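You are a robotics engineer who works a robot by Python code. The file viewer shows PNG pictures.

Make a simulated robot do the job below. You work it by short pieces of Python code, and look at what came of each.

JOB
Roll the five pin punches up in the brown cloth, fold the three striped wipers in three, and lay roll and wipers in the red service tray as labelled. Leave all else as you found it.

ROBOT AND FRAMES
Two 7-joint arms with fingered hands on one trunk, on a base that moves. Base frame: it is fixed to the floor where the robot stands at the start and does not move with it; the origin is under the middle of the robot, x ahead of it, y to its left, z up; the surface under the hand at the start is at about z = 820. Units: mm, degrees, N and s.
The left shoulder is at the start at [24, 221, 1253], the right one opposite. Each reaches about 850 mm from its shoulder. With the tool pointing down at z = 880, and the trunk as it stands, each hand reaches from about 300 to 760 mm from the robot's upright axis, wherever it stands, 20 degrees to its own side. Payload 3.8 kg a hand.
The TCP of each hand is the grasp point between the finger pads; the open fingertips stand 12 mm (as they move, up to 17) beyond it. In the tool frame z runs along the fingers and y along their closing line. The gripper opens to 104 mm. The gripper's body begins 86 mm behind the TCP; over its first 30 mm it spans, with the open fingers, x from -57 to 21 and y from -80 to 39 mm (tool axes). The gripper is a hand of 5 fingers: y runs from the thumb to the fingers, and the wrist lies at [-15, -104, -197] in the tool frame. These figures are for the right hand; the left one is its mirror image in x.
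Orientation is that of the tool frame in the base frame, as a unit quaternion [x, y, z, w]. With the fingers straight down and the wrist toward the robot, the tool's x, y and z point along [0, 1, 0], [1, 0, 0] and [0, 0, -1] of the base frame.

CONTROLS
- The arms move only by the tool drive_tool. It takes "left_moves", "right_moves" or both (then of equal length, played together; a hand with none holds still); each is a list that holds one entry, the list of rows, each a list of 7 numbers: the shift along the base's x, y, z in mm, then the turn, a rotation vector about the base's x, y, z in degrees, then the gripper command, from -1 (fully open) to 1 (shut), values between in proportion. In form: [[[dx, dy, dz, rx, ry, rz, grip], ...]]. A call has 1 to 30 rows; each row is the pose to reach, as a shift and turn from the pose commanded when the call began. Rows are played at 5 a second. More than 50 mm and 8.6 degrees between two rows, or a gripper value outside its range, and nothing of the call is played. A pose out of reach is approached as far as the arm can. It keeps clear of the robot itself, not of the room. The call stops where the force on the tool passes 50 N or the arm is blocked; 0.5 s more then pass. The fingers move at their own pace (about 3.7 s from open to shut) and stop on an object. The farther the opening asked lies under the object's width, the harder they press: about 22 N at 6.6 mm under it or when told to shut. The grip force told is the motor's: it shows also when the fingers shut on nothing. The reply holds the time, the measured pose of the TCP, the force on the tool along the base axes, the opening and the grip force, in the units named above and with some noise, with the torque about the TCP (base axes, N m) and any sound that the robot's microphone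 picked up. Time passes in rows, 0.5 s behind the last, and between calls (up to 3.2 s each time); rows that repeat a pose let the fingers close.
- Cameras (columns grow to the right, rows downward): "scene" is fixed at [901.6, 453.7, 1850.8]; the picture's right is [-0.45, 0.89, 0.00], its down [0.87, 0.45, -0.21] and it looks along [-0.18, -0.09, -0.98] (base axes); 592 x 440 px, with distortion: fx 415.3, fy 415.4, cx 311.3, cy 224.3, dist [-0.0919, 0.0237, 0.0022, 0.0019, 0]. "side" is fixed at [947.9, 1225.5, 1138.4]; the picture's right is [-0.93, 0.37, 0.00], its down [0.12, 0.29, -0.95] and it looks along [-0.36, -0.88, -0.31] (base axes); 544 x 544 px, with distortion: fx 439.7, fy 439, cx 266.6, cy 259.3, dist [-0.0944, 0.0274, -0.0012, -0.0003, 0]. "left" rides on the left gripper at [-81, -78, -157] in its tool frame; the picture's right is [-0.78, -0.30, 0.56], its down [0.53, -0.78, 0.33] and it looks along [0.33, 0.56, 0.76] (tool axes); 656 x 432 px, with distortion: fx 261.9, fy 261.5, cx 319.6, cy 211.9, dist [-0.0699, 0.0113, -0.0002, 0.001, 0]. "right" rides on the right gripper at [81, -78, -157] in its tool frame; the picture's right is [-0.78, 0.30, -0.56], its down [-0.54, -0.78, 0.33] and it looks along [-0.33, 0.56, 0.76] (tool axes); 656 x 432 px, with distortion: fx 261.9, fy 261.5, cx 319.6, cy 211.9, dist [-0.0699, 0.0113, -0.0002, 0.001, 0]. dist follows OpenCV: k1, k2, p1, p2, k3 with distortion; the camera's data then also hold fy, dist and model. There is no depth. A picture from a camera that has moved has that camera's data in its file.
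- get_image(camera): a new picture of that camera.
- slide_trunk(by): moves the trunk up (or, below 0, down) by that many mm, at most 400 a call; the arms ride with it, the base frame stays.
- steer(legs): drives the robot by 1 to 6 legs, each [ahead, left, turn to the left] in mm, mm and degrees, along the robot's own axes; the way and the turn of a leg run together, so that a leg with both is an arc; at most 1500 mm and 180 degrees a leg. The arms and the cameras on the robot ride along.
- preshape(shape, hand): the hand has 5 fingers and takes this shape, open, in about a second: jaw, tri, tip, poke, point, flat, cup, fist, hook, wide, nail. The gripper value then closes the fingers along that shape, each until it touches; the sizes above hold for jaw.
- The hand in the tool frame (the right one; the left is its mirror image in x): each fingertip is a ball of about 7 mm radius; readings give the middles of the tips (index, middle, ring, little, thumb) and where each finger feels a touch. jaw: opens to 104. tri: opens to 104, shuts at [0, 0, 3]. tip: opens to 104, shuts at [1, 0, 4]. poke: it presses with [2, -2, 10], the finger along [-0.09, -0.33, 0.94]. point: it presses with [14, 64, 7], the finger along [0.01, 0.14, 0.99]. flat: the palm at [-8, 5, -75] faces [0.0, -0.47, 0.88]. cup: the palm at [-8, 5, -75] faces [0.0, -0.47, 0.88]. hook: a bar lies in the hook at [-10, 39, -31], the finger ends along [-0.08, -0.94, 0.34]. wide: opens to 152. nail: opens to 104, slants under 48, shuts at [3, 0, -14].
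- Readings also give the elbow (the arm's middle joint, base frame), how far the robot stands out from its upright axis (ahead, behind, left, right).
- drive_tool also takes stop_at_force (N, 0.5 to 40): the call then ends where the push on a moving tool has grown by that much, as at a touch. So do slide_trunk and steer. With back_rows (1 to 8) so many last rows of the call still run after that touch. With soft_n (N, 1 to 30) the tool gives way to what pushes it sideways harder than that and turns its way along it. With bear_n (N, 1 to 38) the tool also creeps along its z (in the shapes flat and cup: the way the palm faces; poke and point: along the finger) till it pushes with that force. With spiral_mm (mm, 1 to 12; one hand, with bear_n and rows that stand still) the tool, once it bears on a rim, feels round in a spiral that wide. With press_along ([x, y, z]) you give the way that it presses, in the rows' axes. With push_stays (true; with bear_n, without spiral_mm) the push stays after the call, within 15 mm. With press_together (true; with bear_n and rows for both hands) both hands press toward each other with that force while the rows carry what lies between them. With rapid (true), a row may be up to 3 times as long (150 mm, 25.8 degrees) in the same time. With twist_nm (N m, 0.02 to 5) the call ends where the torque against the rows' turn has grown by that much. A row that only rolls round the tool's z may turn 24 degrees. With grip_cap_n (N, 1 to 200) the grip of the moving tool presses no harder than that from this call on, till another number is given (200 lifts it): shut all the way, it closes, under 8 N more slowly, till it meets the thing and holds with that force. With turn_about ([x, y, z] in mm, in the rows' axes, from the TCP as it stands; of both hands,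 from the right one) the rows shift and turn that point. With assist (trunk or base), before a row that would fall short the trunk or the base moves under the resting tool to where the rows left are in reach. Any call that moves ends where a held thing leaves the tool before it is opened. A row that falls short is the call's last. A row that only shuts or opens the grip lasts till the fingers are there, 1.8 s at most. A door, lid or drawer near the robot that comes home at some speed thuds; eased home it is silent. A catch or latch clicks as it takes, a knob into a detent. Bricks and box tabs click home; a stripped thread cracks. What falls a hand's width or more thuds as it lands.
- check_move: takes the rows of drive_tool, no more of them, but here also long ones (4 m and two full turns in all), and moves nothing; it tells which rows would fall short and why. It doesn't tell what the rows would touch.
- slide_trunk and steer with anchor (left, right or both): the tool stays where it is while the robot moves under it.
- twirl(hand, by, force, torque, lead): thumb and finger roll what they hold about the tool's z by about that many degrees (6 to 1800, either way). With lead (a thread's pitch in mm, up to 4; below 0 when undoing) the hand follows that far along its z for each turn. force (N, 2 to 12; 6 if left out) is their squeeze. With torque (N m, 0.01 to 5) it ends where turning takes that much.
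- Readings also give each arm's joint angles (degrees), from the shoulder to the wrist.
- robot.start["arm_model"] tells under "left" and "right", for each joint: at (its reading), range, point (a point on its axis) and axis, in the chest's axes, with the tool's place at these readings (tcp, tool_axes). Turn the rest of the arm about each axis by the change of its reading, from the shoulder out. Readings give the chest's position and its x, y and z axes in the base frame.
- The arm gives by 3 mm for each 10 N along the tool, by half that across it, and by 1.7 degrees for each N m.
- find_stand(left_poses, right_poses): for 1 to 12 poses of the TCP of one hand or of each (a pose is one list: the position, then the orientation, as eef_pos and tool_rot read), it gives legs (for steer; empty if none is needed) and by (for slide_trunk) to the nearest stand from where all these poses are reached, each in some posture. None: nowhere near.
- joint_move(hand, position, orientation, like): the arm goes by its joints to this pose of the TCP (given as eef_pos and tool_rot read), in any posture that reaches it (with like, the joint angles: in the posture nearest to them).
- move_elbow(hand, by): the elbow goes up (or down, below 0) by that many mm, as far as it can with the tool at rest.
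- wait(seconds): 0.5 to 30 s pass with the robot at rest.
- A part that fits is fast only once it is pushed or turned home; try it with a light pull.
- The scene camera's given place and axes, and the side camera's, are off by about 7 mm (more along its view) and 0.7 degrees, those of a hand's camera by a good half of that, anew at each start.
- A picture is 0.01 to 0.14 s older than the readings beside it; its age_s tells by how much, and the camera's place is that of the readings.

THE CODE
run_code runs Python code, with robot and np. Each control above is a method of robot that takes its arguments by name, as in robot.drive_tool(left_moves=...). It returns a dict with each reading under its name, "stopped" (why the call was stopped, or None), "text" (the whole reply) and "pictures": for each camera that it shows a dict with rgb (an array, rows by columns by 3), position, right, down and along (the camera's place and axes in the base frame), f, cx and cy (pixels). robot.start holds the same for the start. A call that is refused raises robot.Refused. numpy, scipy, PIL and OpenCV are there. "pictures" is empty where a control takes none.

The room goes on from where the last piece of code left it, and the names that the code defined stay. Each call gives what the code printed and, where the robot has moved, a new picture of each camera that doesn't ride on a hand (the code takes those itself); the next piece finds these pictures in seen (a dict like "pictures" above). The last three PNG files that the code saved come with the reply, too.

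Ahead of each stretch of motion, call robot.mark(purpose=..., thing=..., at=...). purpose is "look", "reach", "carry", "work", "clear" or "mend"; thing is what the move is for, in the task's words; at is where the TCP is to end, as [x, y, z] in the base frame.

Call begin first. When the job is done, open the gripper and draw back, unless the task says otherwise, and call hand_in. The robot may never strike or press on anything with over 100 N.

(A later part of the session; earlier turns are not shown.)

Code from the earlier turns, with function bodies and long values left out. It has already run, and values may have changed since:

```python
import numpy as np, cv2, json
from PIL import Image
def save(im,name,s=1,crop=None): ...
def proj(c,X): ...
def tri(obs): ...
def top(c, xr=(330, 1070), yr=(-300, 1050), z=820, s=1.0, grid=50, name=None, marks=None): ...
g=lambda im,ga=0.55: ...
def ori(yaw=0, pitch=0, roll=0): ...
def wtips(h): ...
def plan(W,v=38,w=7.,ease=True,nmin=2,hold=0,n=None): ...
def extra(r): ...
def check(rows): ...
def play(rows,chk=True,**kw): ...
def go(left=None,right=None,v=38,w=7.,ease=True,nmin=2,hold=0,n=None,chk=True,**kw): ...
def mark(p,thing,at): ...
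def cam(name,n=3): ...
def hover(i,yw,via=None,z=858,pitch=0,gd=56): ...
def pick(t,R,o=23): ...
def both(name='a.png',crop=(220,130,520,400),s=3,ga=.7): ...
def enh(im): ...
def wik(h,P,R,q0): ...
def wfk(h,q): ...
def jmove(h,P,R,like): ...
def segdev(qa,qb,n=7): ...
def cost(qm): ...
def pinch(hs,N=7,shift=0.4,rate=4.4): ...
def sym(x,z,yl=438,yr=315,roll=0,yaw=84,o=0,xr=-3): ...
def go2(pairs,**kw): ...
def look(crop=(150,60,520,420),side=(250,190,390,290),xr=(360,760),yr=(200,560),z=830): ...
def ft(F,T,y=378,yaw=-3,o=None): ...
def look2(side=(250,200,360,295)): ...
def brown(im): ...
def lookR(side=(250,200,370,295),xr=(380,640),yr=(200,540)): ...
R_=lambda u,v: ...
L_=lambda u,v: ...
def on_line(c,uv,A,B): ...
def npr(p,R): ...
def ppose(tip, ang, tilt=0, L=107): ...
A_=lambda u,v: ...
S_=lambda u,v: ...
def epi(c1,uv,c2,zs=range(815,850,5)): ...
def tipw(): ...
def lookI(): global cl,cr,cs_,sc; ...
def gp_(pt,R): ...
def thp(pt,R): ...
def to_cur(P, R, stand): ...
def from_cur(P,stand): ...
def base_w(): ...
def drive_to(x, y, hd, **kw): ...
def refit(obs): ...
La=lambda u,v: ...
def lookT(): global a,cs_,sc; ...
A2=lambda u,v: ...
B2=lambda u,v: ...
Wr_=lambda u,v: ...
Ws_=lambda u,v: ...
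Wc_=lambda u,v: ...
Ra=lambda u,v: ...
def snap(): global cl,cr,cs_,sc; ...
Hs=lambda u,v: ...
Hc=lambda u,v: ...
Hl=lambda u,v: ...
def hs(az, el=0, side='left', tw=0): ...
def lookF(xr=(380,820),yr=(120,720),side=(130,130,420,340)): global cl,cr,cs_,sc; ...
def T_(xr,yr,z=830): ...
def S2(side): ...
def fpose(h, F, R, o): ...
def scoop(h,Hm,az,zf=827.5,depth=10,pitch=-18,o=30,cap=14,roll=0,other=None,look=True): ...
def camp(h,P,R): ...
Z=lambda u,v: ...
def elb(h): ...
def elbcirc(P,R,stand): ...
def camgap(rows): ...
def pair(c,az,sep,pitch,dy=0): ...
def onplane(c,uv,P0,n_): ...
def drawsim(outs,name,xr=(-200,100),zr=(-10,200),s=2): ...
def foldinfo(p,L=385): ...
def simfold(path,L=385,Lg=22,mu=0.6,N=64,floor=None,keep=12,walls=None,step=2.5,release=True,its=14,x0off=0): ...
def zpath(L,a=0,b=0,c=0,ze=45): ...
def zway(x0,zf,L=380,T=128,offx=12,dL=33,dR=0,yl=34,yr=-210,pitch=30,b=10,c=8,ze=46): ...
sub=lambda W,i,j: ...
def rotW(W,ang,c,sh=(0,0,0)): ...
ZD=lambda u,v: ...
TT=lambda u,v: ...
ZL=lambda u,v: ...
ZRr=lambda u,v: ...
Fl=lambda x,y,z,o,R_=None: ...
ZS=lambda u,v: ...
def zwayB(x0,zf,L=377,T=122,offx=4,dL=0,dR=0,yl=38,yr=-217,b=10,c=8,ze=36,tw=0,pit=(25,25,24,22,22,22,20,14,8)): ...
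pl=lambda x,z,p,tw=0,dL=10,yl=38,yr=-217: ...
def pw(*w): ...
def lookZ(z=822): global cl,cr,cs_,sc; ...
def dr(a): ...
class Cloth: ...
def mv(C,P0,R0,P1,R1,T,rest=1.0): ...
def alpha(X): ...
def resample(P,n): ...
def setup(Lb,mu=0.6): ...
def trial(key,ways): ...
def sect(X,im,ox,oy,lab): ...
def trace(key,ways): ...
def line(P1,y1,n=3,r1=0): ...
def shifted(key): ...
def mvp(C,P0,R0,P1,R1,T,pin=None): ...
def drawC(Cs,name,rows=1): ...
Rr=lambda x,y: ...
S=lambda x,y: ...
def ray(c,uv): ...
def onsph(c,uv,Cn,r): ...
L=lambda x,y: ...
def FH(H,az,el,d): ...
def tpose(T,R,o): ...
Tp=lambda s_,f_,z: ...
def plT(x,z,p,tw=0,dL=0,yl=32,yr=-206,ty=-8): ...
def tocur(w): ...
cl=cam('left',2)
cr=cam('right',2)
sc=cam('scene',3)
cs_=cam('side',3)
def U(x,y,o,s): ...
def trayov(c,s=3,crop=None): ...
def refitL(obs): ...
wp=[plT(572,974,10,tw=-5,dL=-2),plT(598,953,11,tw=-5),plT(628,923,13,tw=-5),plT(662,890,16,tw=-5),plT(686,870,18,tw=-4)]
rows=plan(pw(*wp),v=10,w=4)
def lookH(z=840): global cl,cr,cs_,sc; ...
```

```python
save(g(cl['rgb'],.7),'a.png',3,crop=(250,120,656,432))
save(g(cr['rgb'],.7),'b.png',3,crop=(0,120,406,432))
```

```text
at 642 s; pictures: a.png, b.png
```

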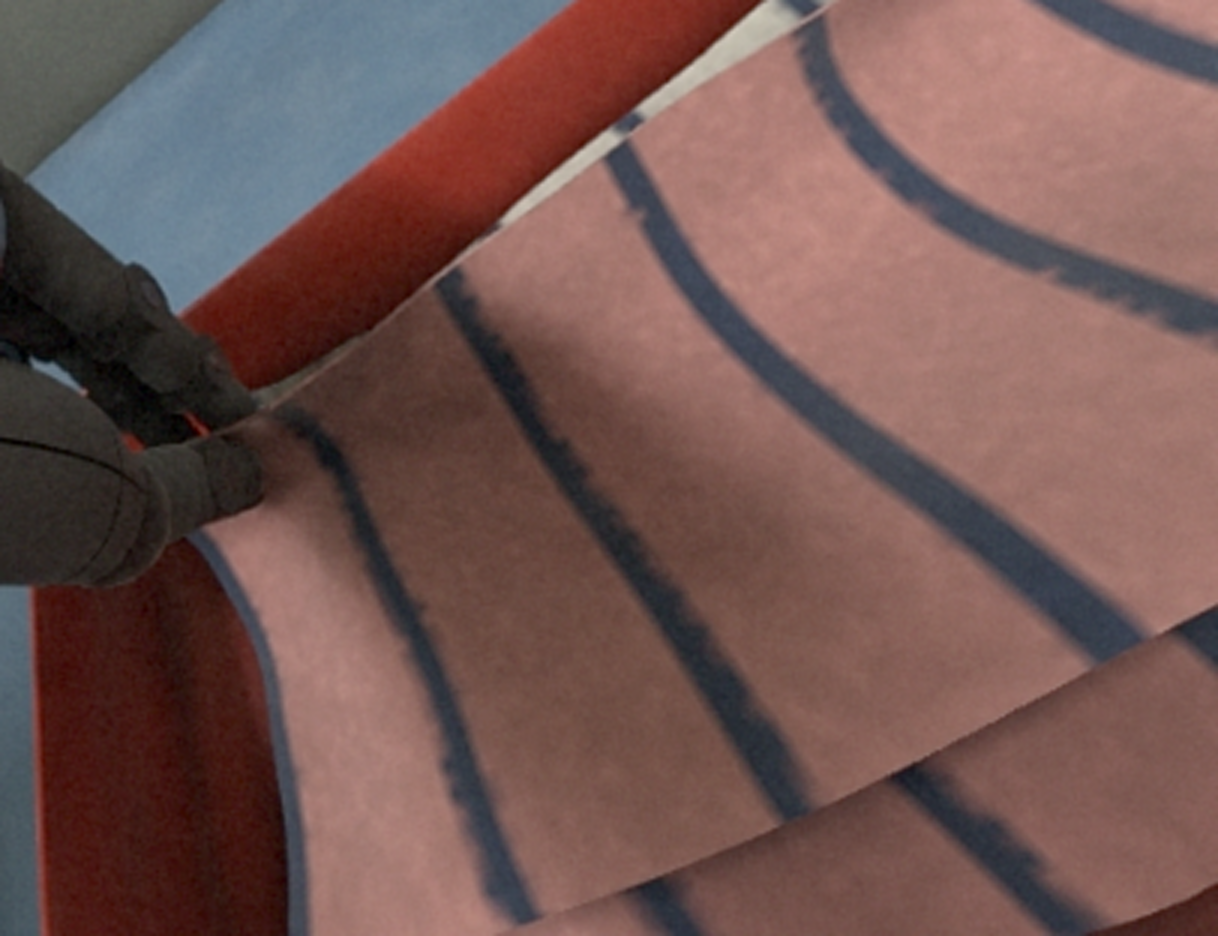

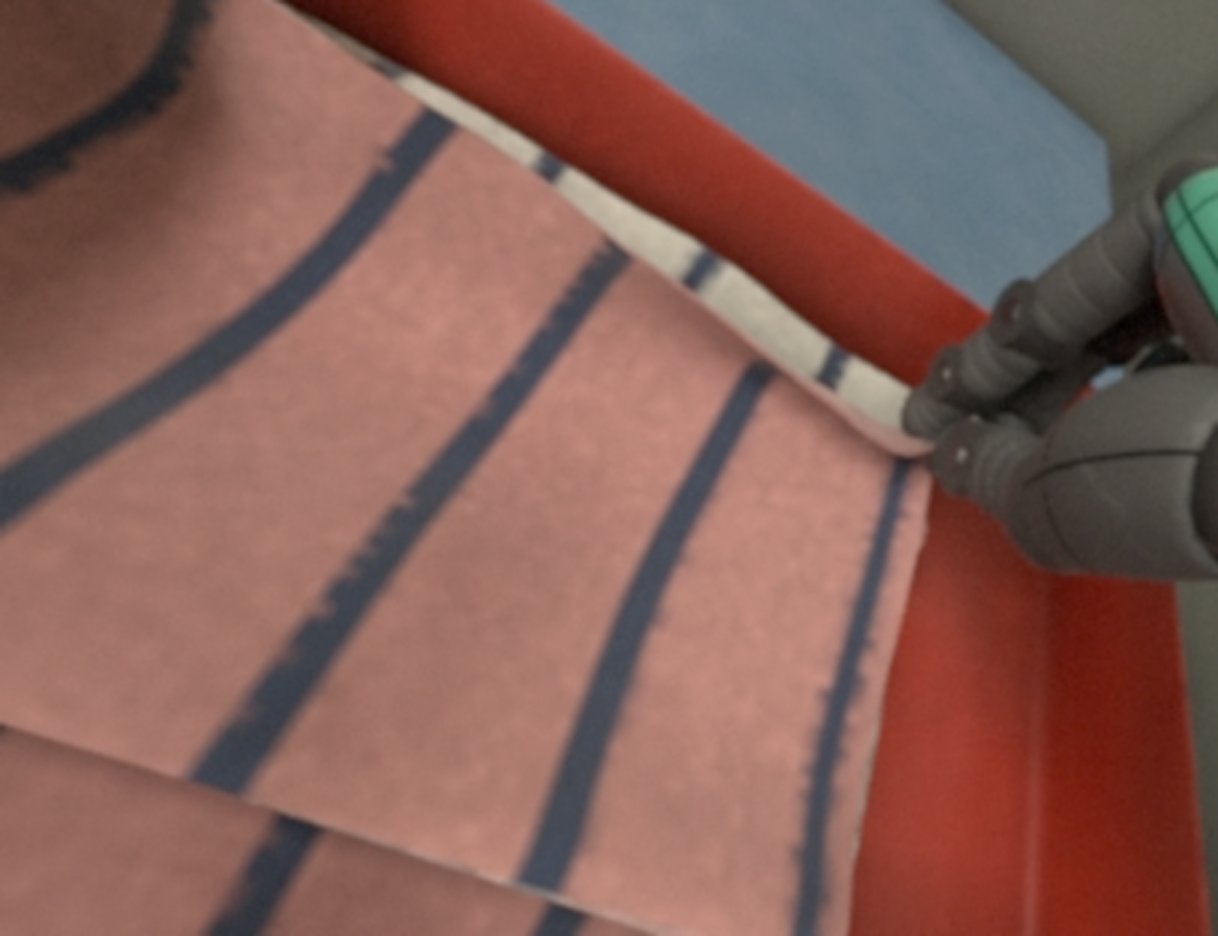

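```python
def plO(x,z,p,o,**k):
    a_=plT(x,z,p,**k); return tuple((P,R,o) for P,R,_ in a_)
mark('clear','pink striped wiper',[700,-212,935])
r=go(**pw(plO(701,867,17,14,tw=1,yl=36,yr=-203)),n=3,ease=False,hold=1)
r=go(**pw(plO(709,870,16,14,tw=1,yl=37,yr=-204),plO(713,890,16,16,tw=1,yl=39,yr=-207),plO(706,935,17,20,tw=1,yl=44,yr=-212)),v=12,w=4)
lookH(848)
```

```text
> left joints allow a turn about the tool's z of: [80.0, -100.0]
  > right joints allow a turn about the tool's z of: [0.0, 0.0]
left W [702.4  36.4 867.4] ypr [-8.  17.1 -0.1] F [0.1, -0.7, 0.4] open 13.7 gf 0.1 q [89, 31, -123, 97, 24, -74, 121] elb [ 576.  348. 1214.]
right W [ 699.9 -202.9  866.9] ypr [-0.1 17.1  0.4] F [0.4, -0.7, 0.5] open 14.0 gf 0.1 q [91, 8, -143, 49, 69, 6, 58] elb [ 283. -167. 1216.]
  > left joints allow a turn about the tool's z of: [70.0, -100.0]
  > right joints allow a turn about the tool's z of: [90.0, -30.0]
left W [707.   43.4 935. ] ypr [-8.  16.9 -0. ] F [0.0, -0.5, 0.5] open 19.1 gf 0.0 q [96, 36, -120, 105, 30, -77, 115] elb [ 580.  375. 1250.]
right W [ 704.7 -213.2  935.5] ypr [-0.1 16.8 -0.4] F [0.6, -0.7, 0.6] open 18.4 gf 0.1 q [102, 9, -146, 57, 39, 5, 92] elb [ 278. -175. 1270.]
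at 645 s; pictures: scene, side, b.png, c.png, a.png
```

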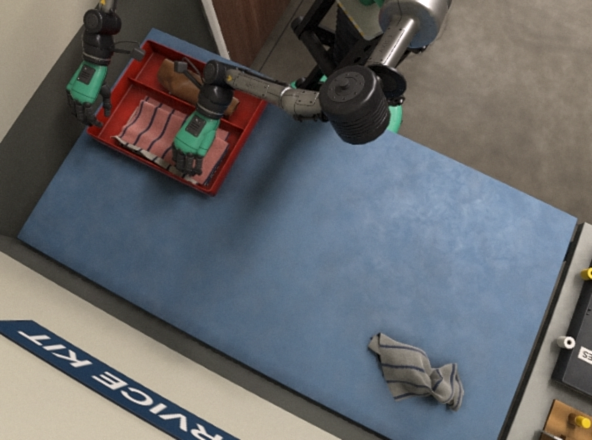

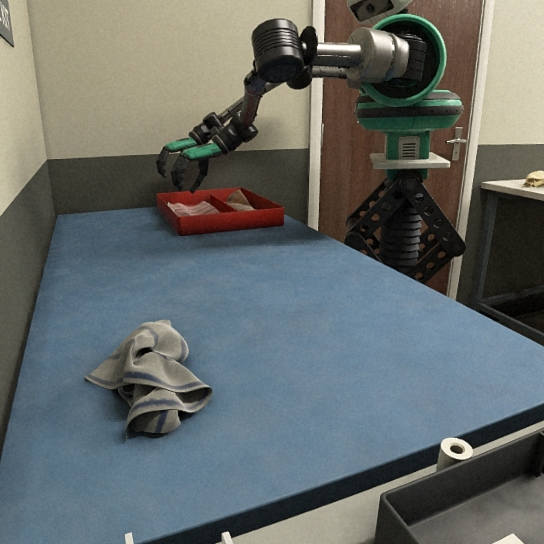

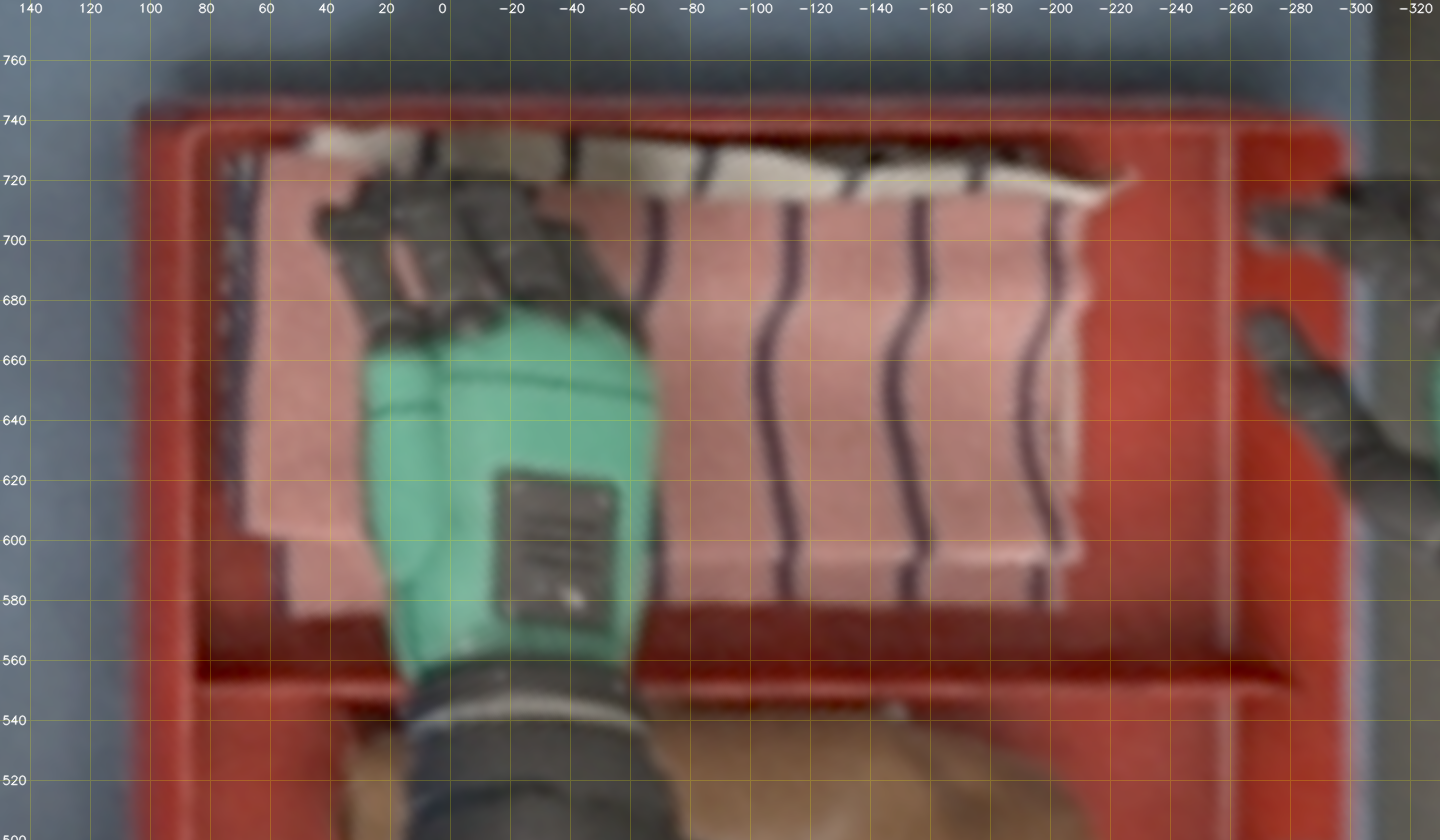

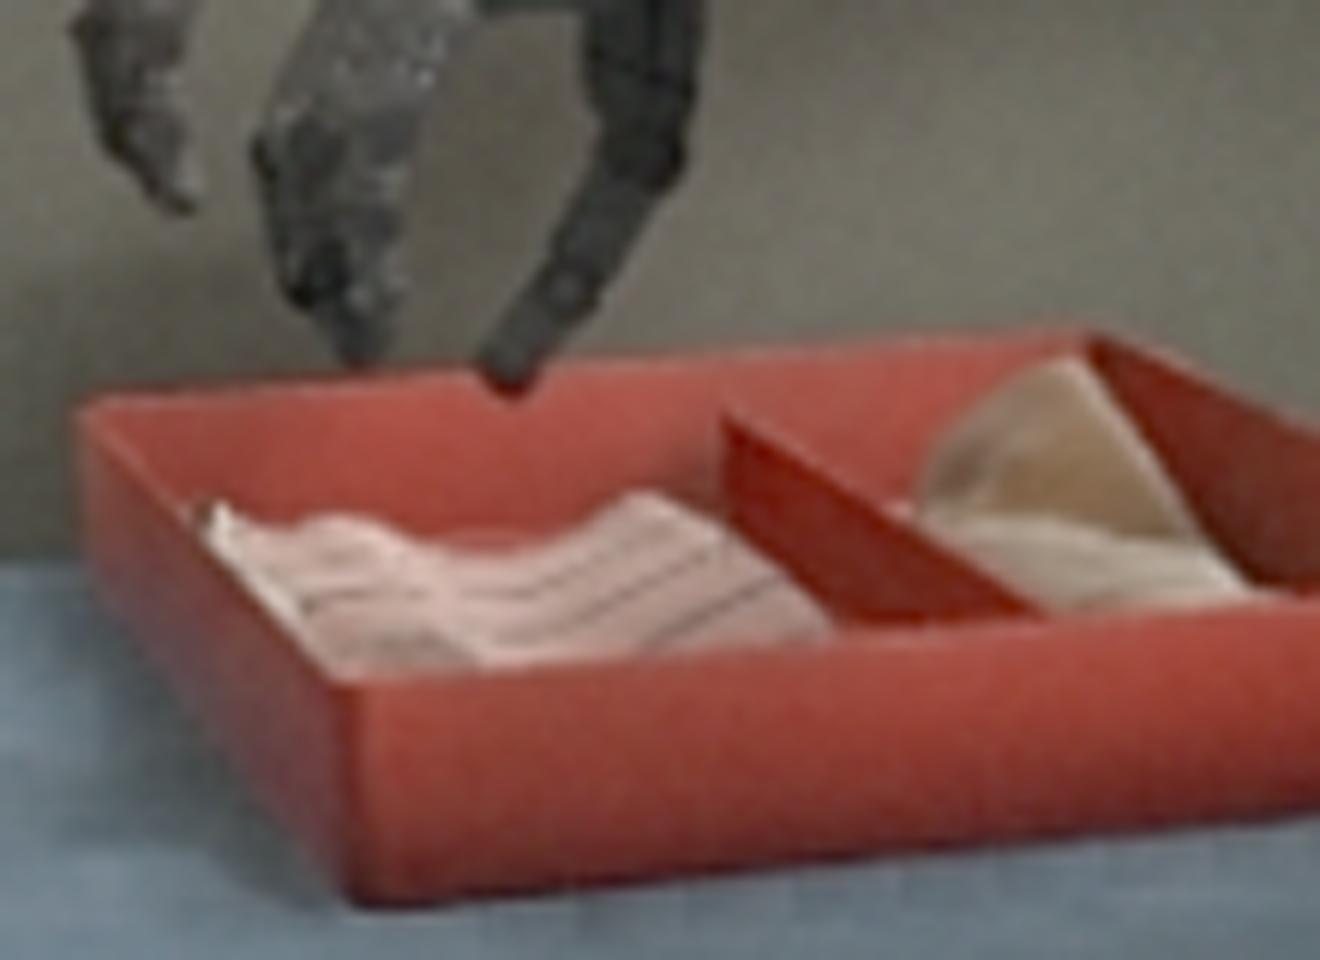

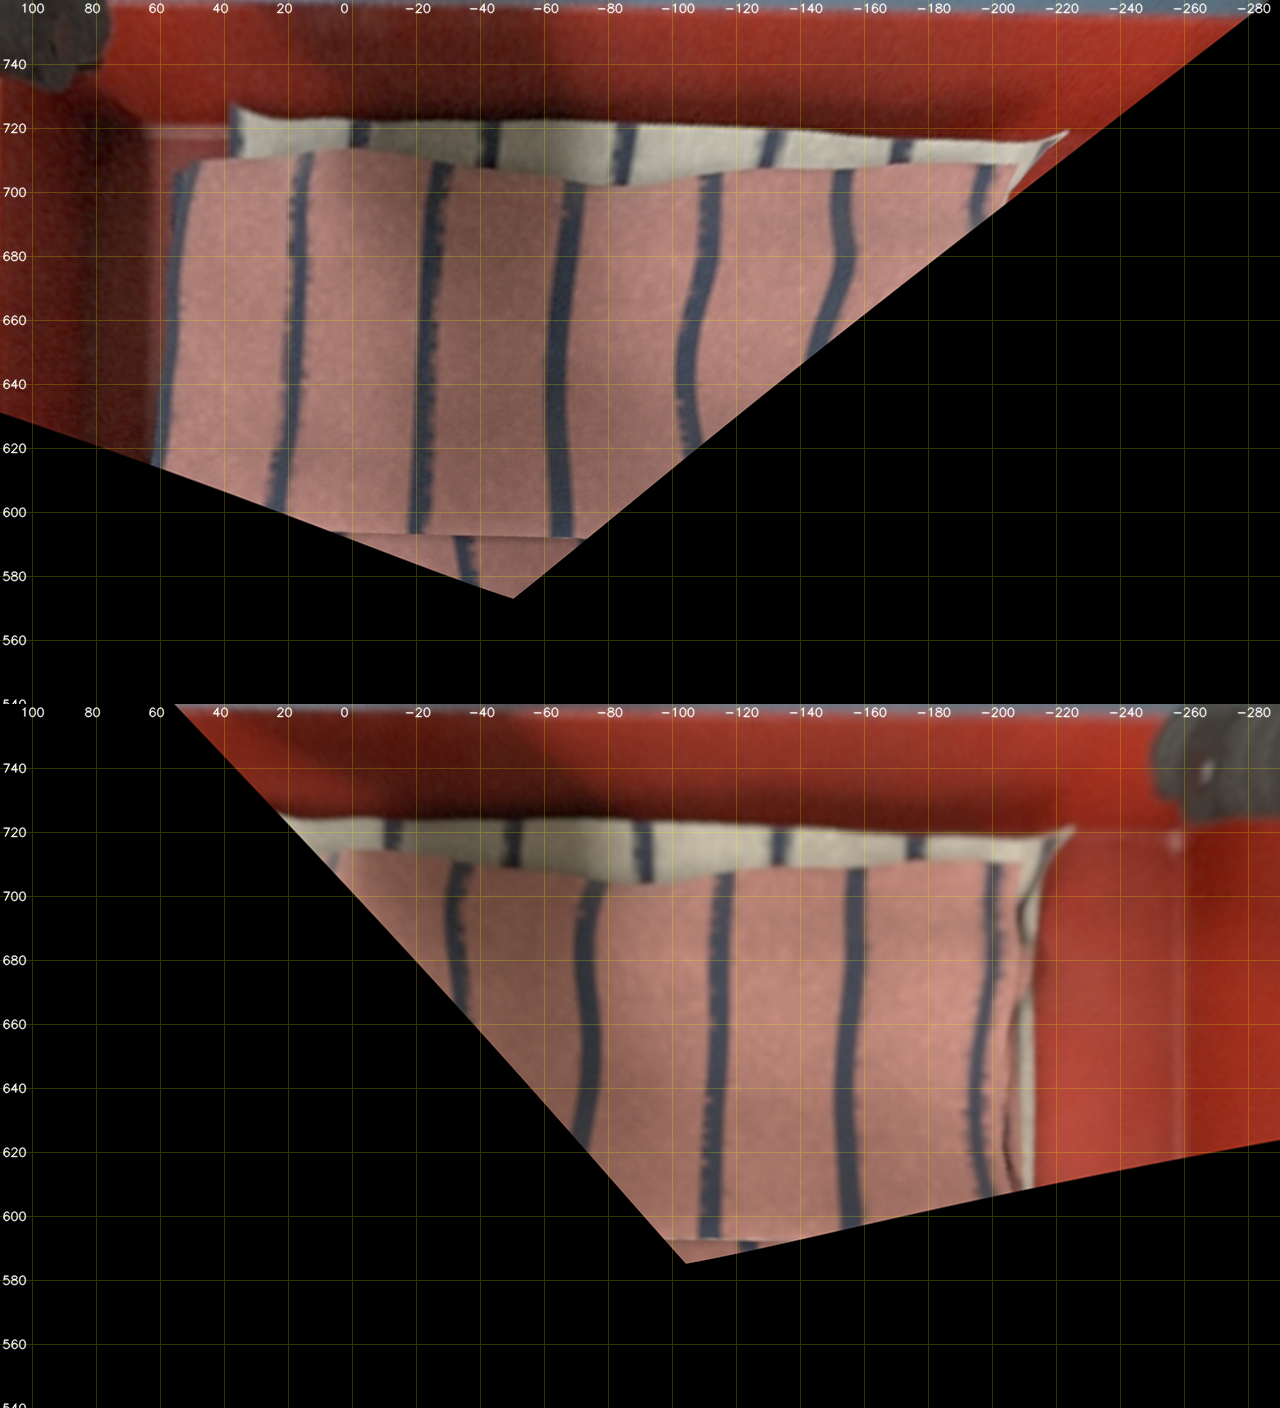

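```python
sc=cam('scene',8); cs_=cam('side',8)
top(dict(sc,rgb=g(sc['rgb'],.85)),xr=(800,1030),yr=(570,900),z=825,s=4.4,grid=20,name='b.png')
save(g(cs_['rgb'],.8),'c.png',9,crop=(70,305,230,450))
print(sc['position'],cs_['position'])
```

```text
[ 896.5  451.5 1841.6] [ 948.4 1230.3 1133.9]
at 645 s; pictures: b.png, c.png
```

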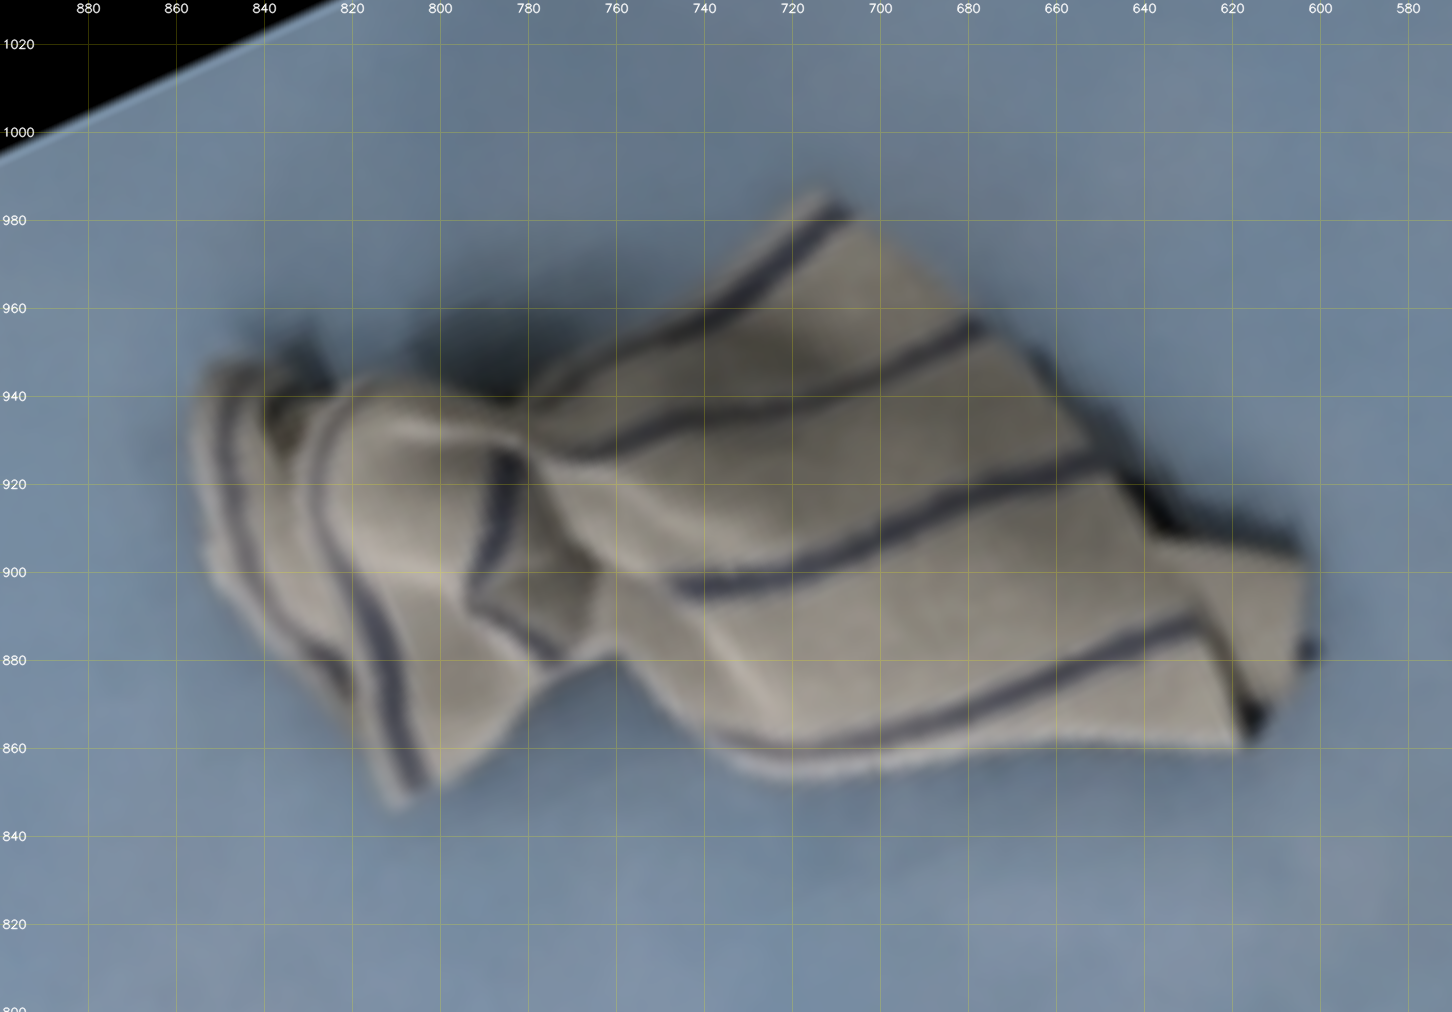

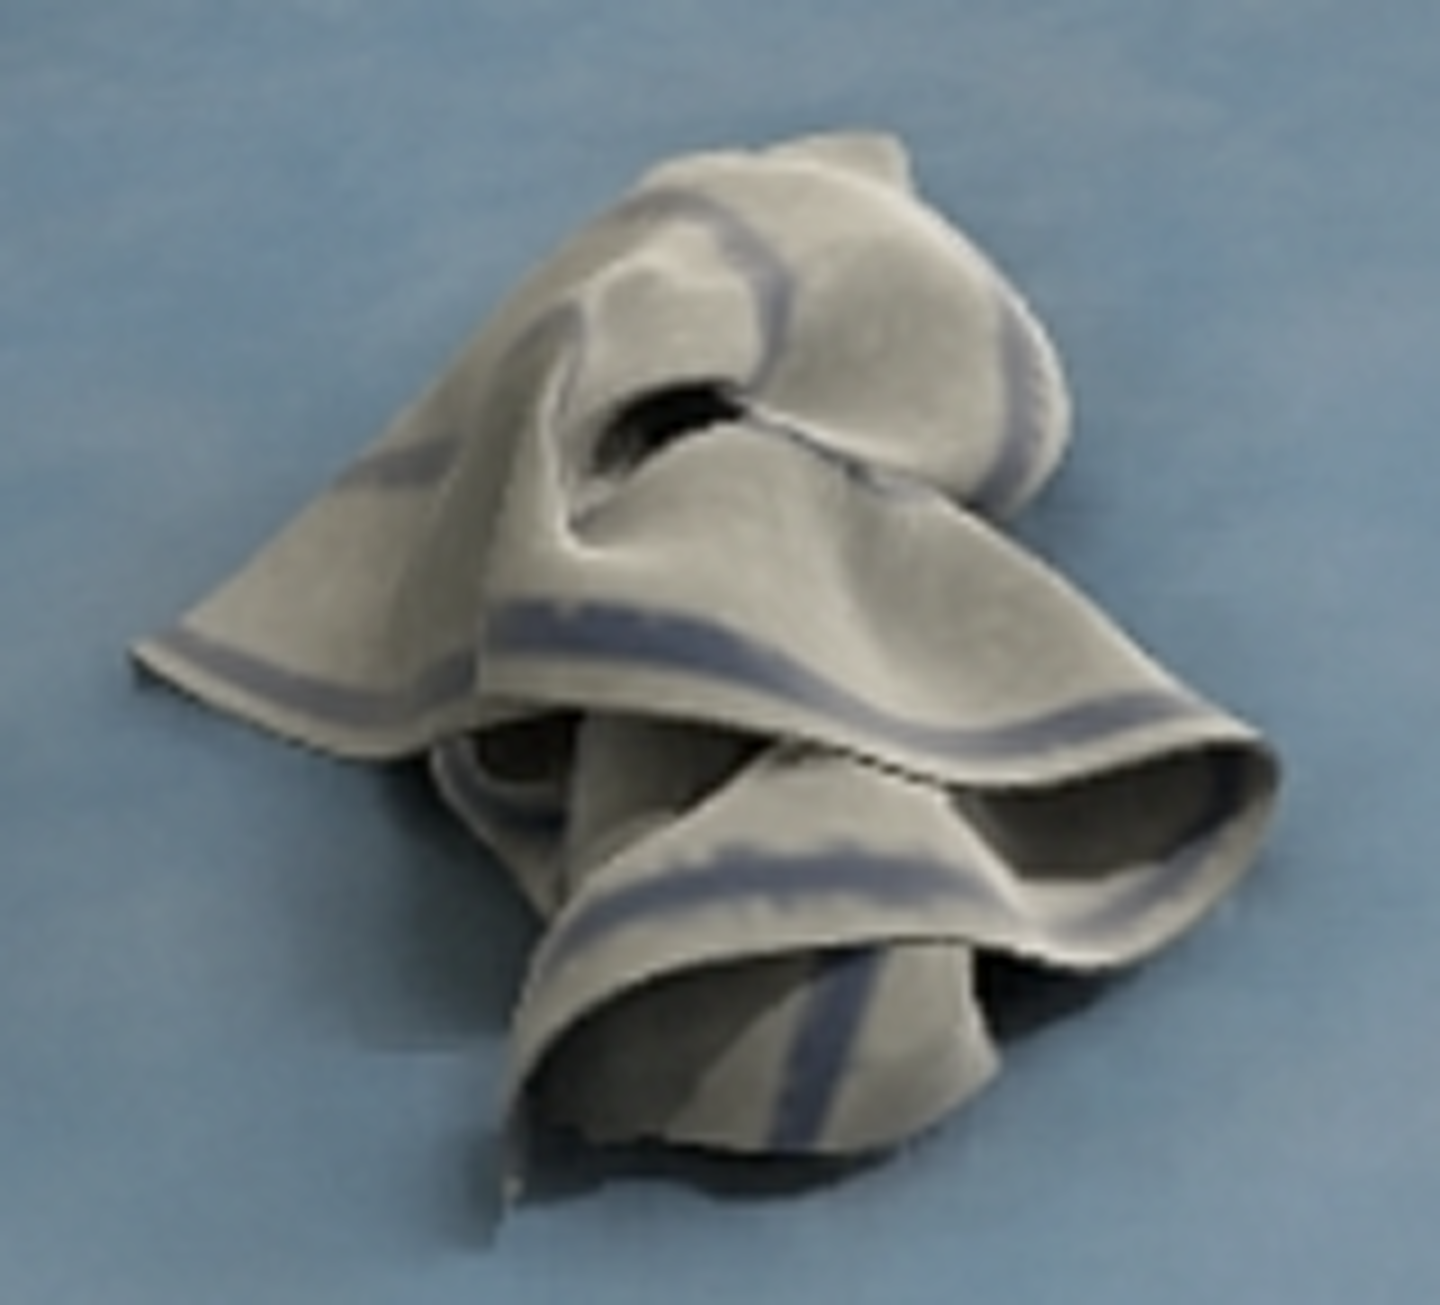

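```python
mark('reach','grey striped wiper',[745,365,935])
r=drive_to(146,585,-40)
print(r['stopped'])
cl=cam('left',3); cr=cam('right',3)
save(np.hstack([g(cl['rgb'],.8),g(cr['rgb'],.8)]),'a.png',1.45)
```

```text
[144.9, 585.5, -38.4] [153.4 586.7 -39.4]
left W [690.3 366.2 934.7] ypr [-14.1  16.8   0. ] F [-0.3, -0.5, 0.3] open 19.1 gf 0.0 q [96, 36, -120, 105, 30, -77, 115] elb [ 592.  709. 1250.]
right W [662.  111.6 935.7] ypr [-6.1 16.6 -0.4] F [0.6, -0.5, 0.8] open 18.4 gf 0.1 q [102, 9, -146, 56, 39, 5, 92] elb [ 235.  193. 1270.]
None
at 648 s; pictures: scene, side, a.png
```

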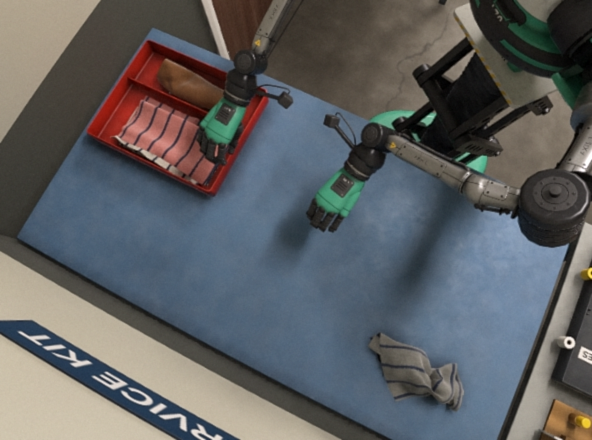

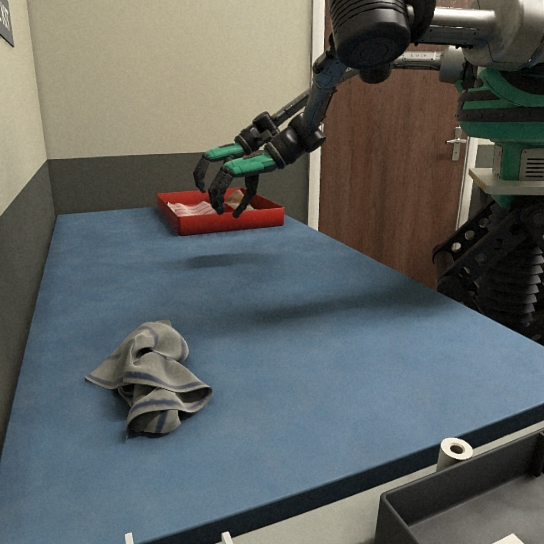

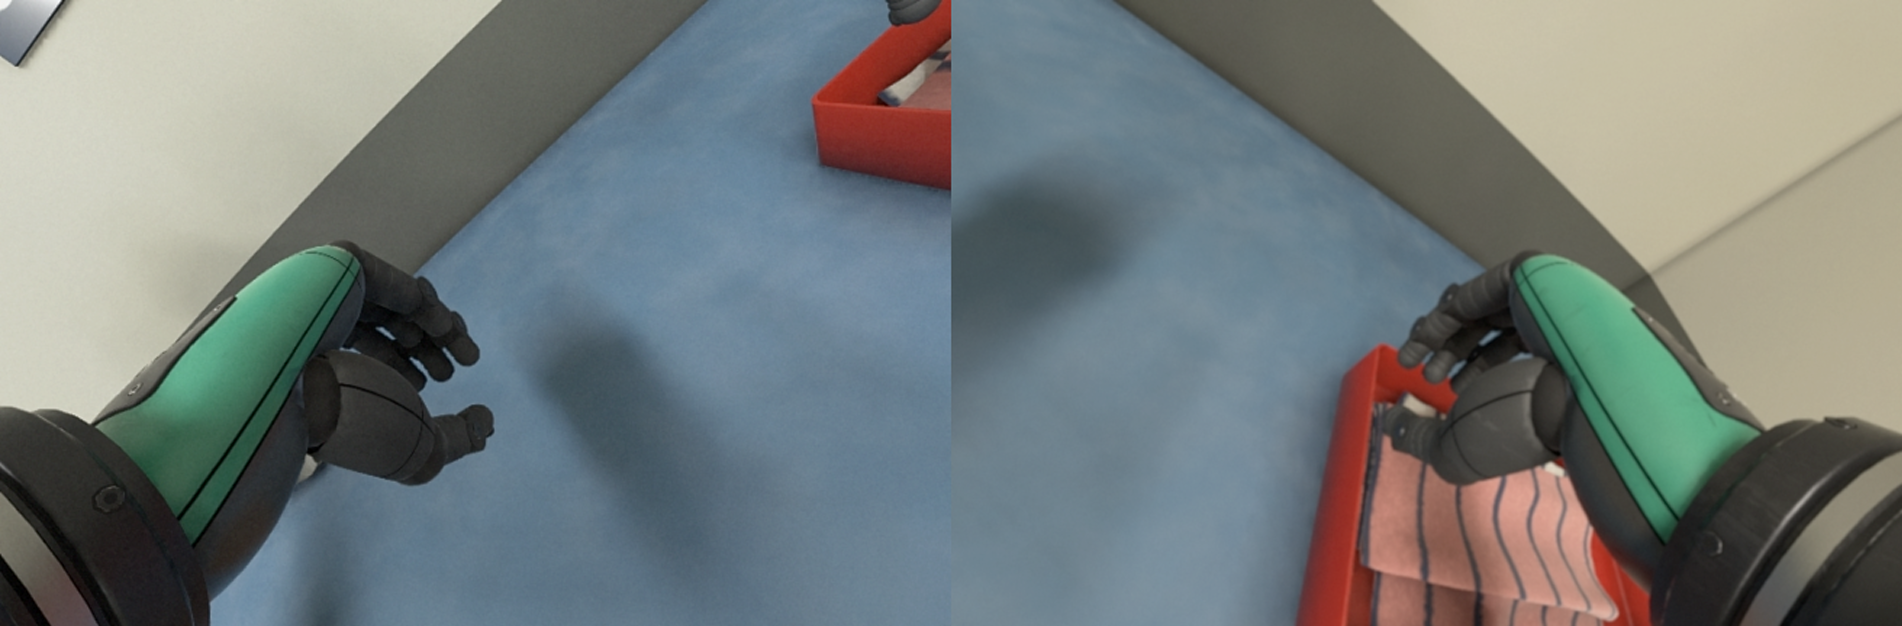

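```python
Image.fromarray(np.hstack([trayov(cl,8,(535,30,635,130)),trayov(cr,8,(250,210,350,310))])).save('a.png')
W={'left':[([770,480,945],ori(-16,12),30),([868,640,925],ori(-20,4),30)]}
rows=plan(W,v=34)
print(len(rows['left']),check(rows))
```

```text
12 every row is in reach
at 648 s; pictures: scene, side, a.png
```

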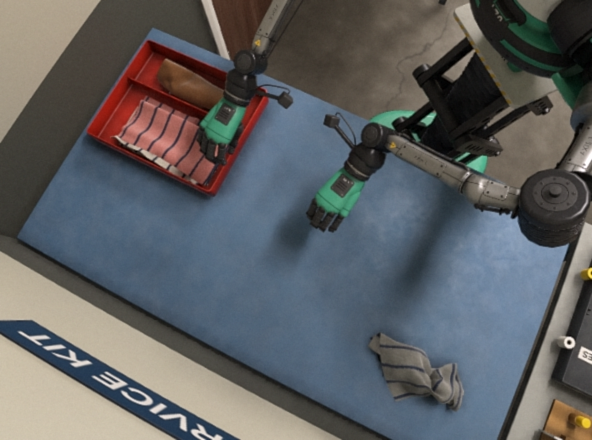

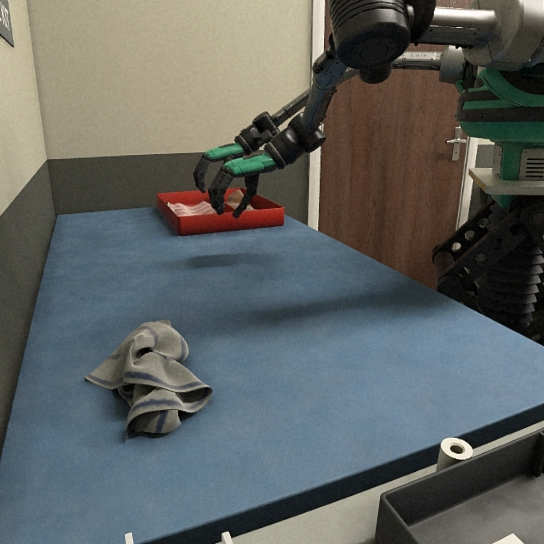

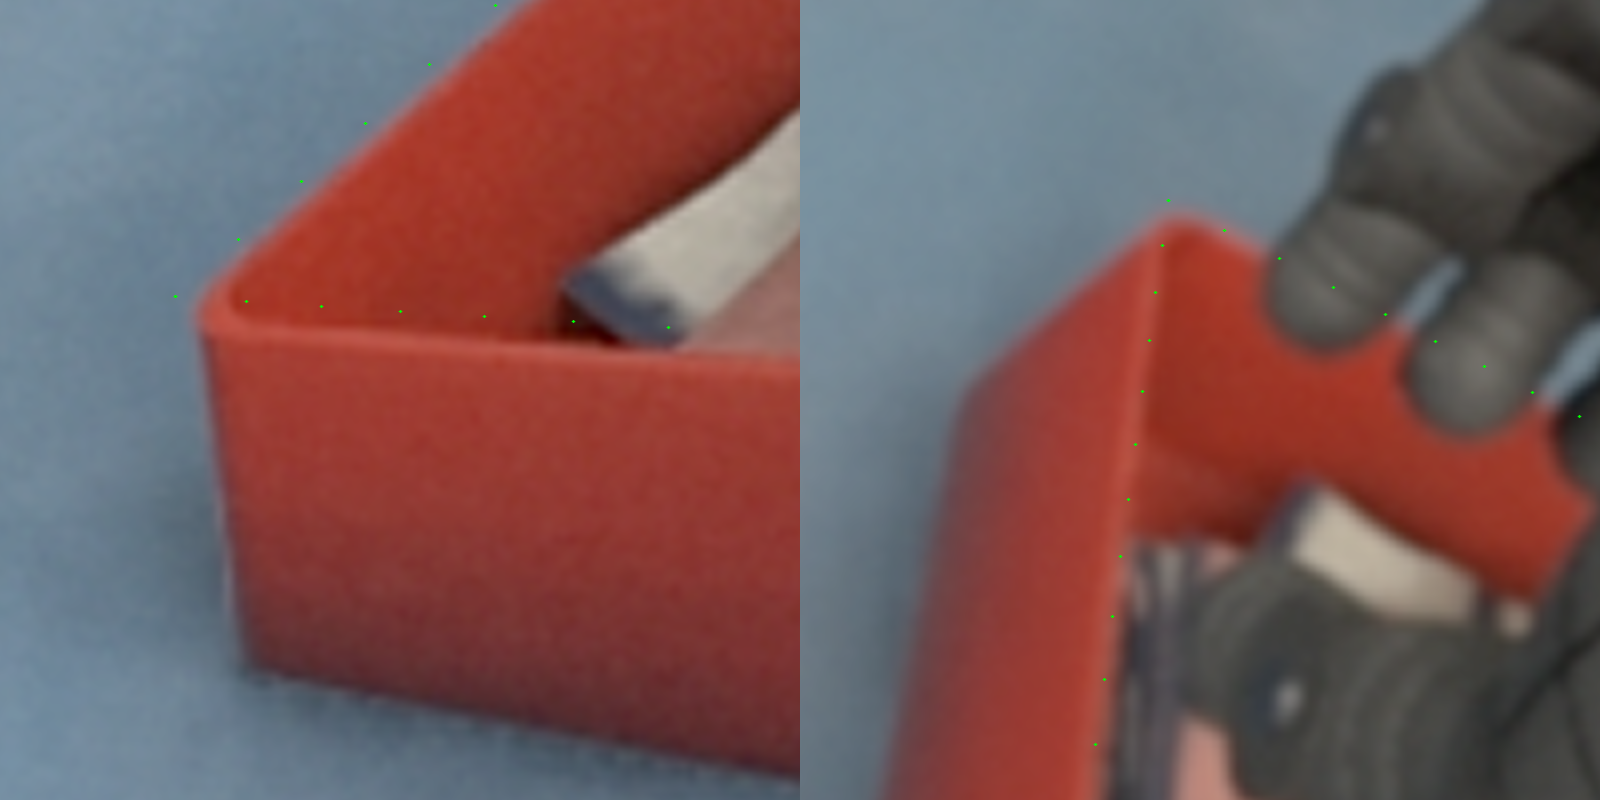

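```python
mark('reach','grey striped wiper',[868,640,925])
r=play(rows)
cl=cam('left',4); sc=cam('scene',3); cs_=cam('side',3)
save(g(cl['rgb'],.8),'a.png',4,crop=(220,170,520,432))
top(dict(cl,rgb=g(cl['rgb'],.85)),xr=(820,1020),yr=(560,780),z=825,s=5,grid=20,name='b.png')
print(cl['position'])
```

```text
> left joints allow a turn about the tool's z of: [10.0, -130.0]
left W [867.8 639.7 924.9] ypr [-20.    4.    0.1] F [-0.2, -0.3, 0.1] open 28.4 gf 0.1 q [102, 80, -122, 93, 54, -36, 56] elb [ 538.  918. 1244.]
[ 759.3  592.3 1074.5]
at 651 s; pictures: scene, side, a.png, b.png
```

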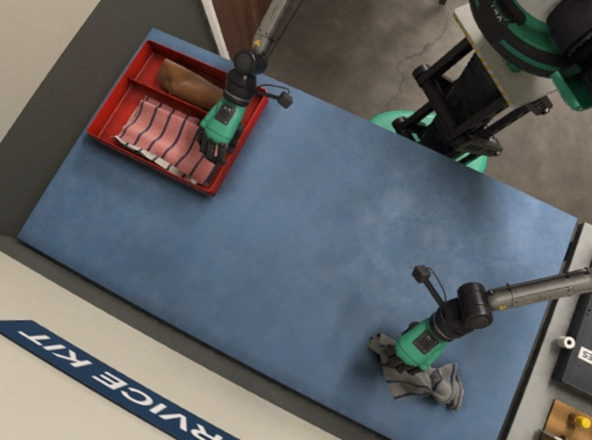

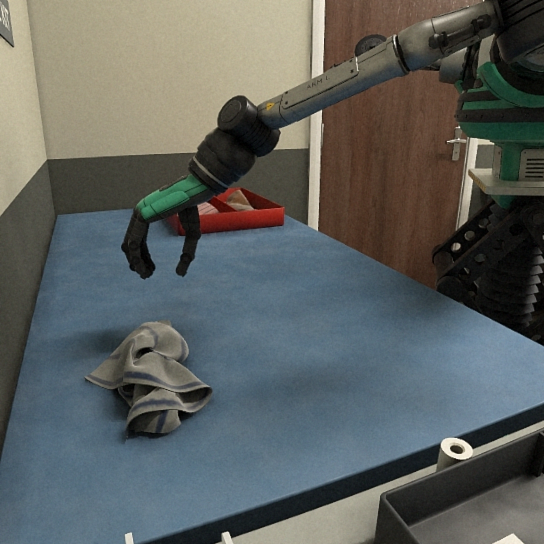

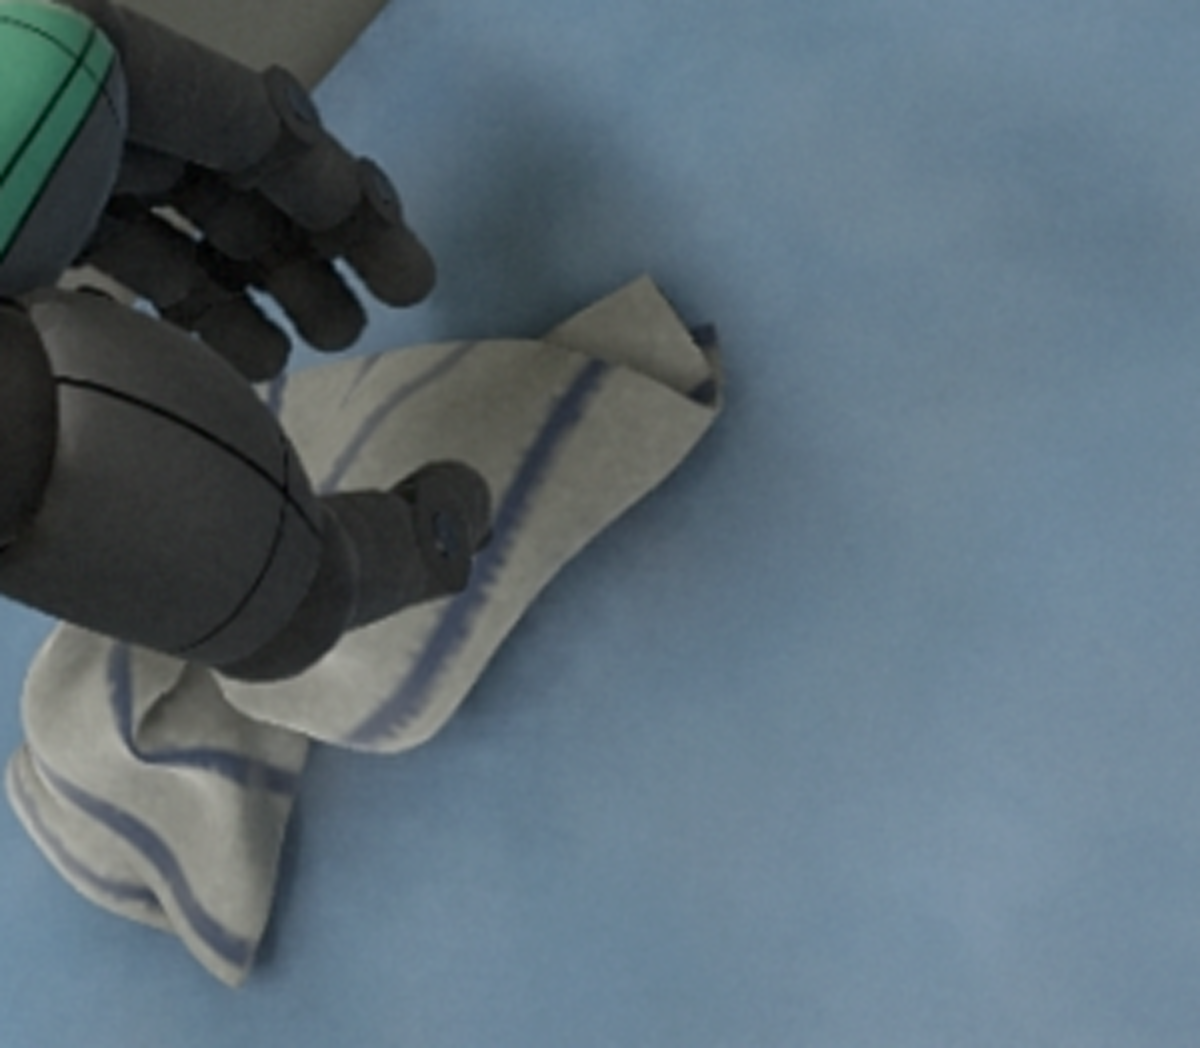

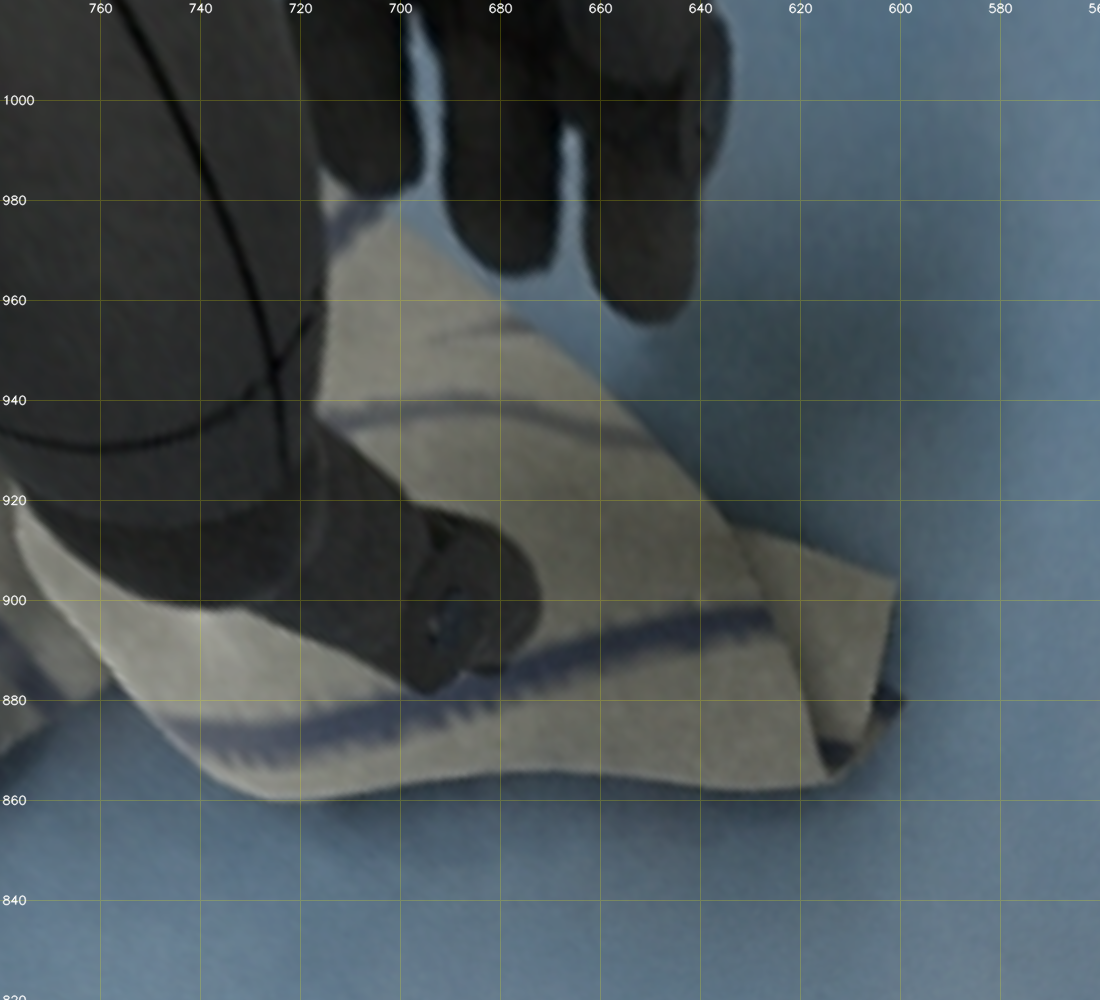

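```python
def ST_(x,y,z=825): return proj(sc,np.array([x,y,z],float))
oL=(220,170)
pts={'fold1':((715,412),(861,617)),'sp5':((703,392),(866,615)),'tip':((648,277),(904,603)),'spot':((703,335),(882,603)),'s4':((600,366),(889,627)),'s3':((467,343),(926,650)),'s2':((378,357),(956,677))}
for k,(a_,b_) in pts.items(): print(k,tri([(cl,U(*a_,oL,4)),(sc,ST_(*b_))]))
cl=cam('left',12)
save(g(cl['rgb'],.7),'a.png',14,crop=(340,225,420,295))
sc=cam('scene',10); u=ST_(885,620).astype(int)
save(g(sc['rgb'],.8),'b.png',22,crop=(u[0]-20,u[1]-20,u[0]+25,u[1]+25))
```

```text
fold1 (array([861.1, 614.9, 832.2]), [array([-0.8,  0.5]), array([-0.3, -0.2])])
sp5 (array([866.2, 613.1, 833.2]), [array([-0.5,  0.4]), array([-0.2, -0.1])])
tip (array([903.8, 602.2, 823.5]), [array([-0.8,  0.6]), array([-0.4, -0.3])])
spot (array([881.9, 603.2, 821. ]), [array([-0.3,  0.2]), array([-0.1, -0.1])])
s4 (array([889.1, 625.2, 836.8]), [array([ 0.2, -0.2]), array([0.1, 0.1])])
s3 (array([925.7, 648.1, 834.6]), [array([ 0., -0.]), array([0., 0.])])
s2 (array([956.3, 676.7, 821.7]), [array([-0.5,  0.6]), array([-0.4, -0.1])])
at 651 s; pictures: a.png, b.png
```

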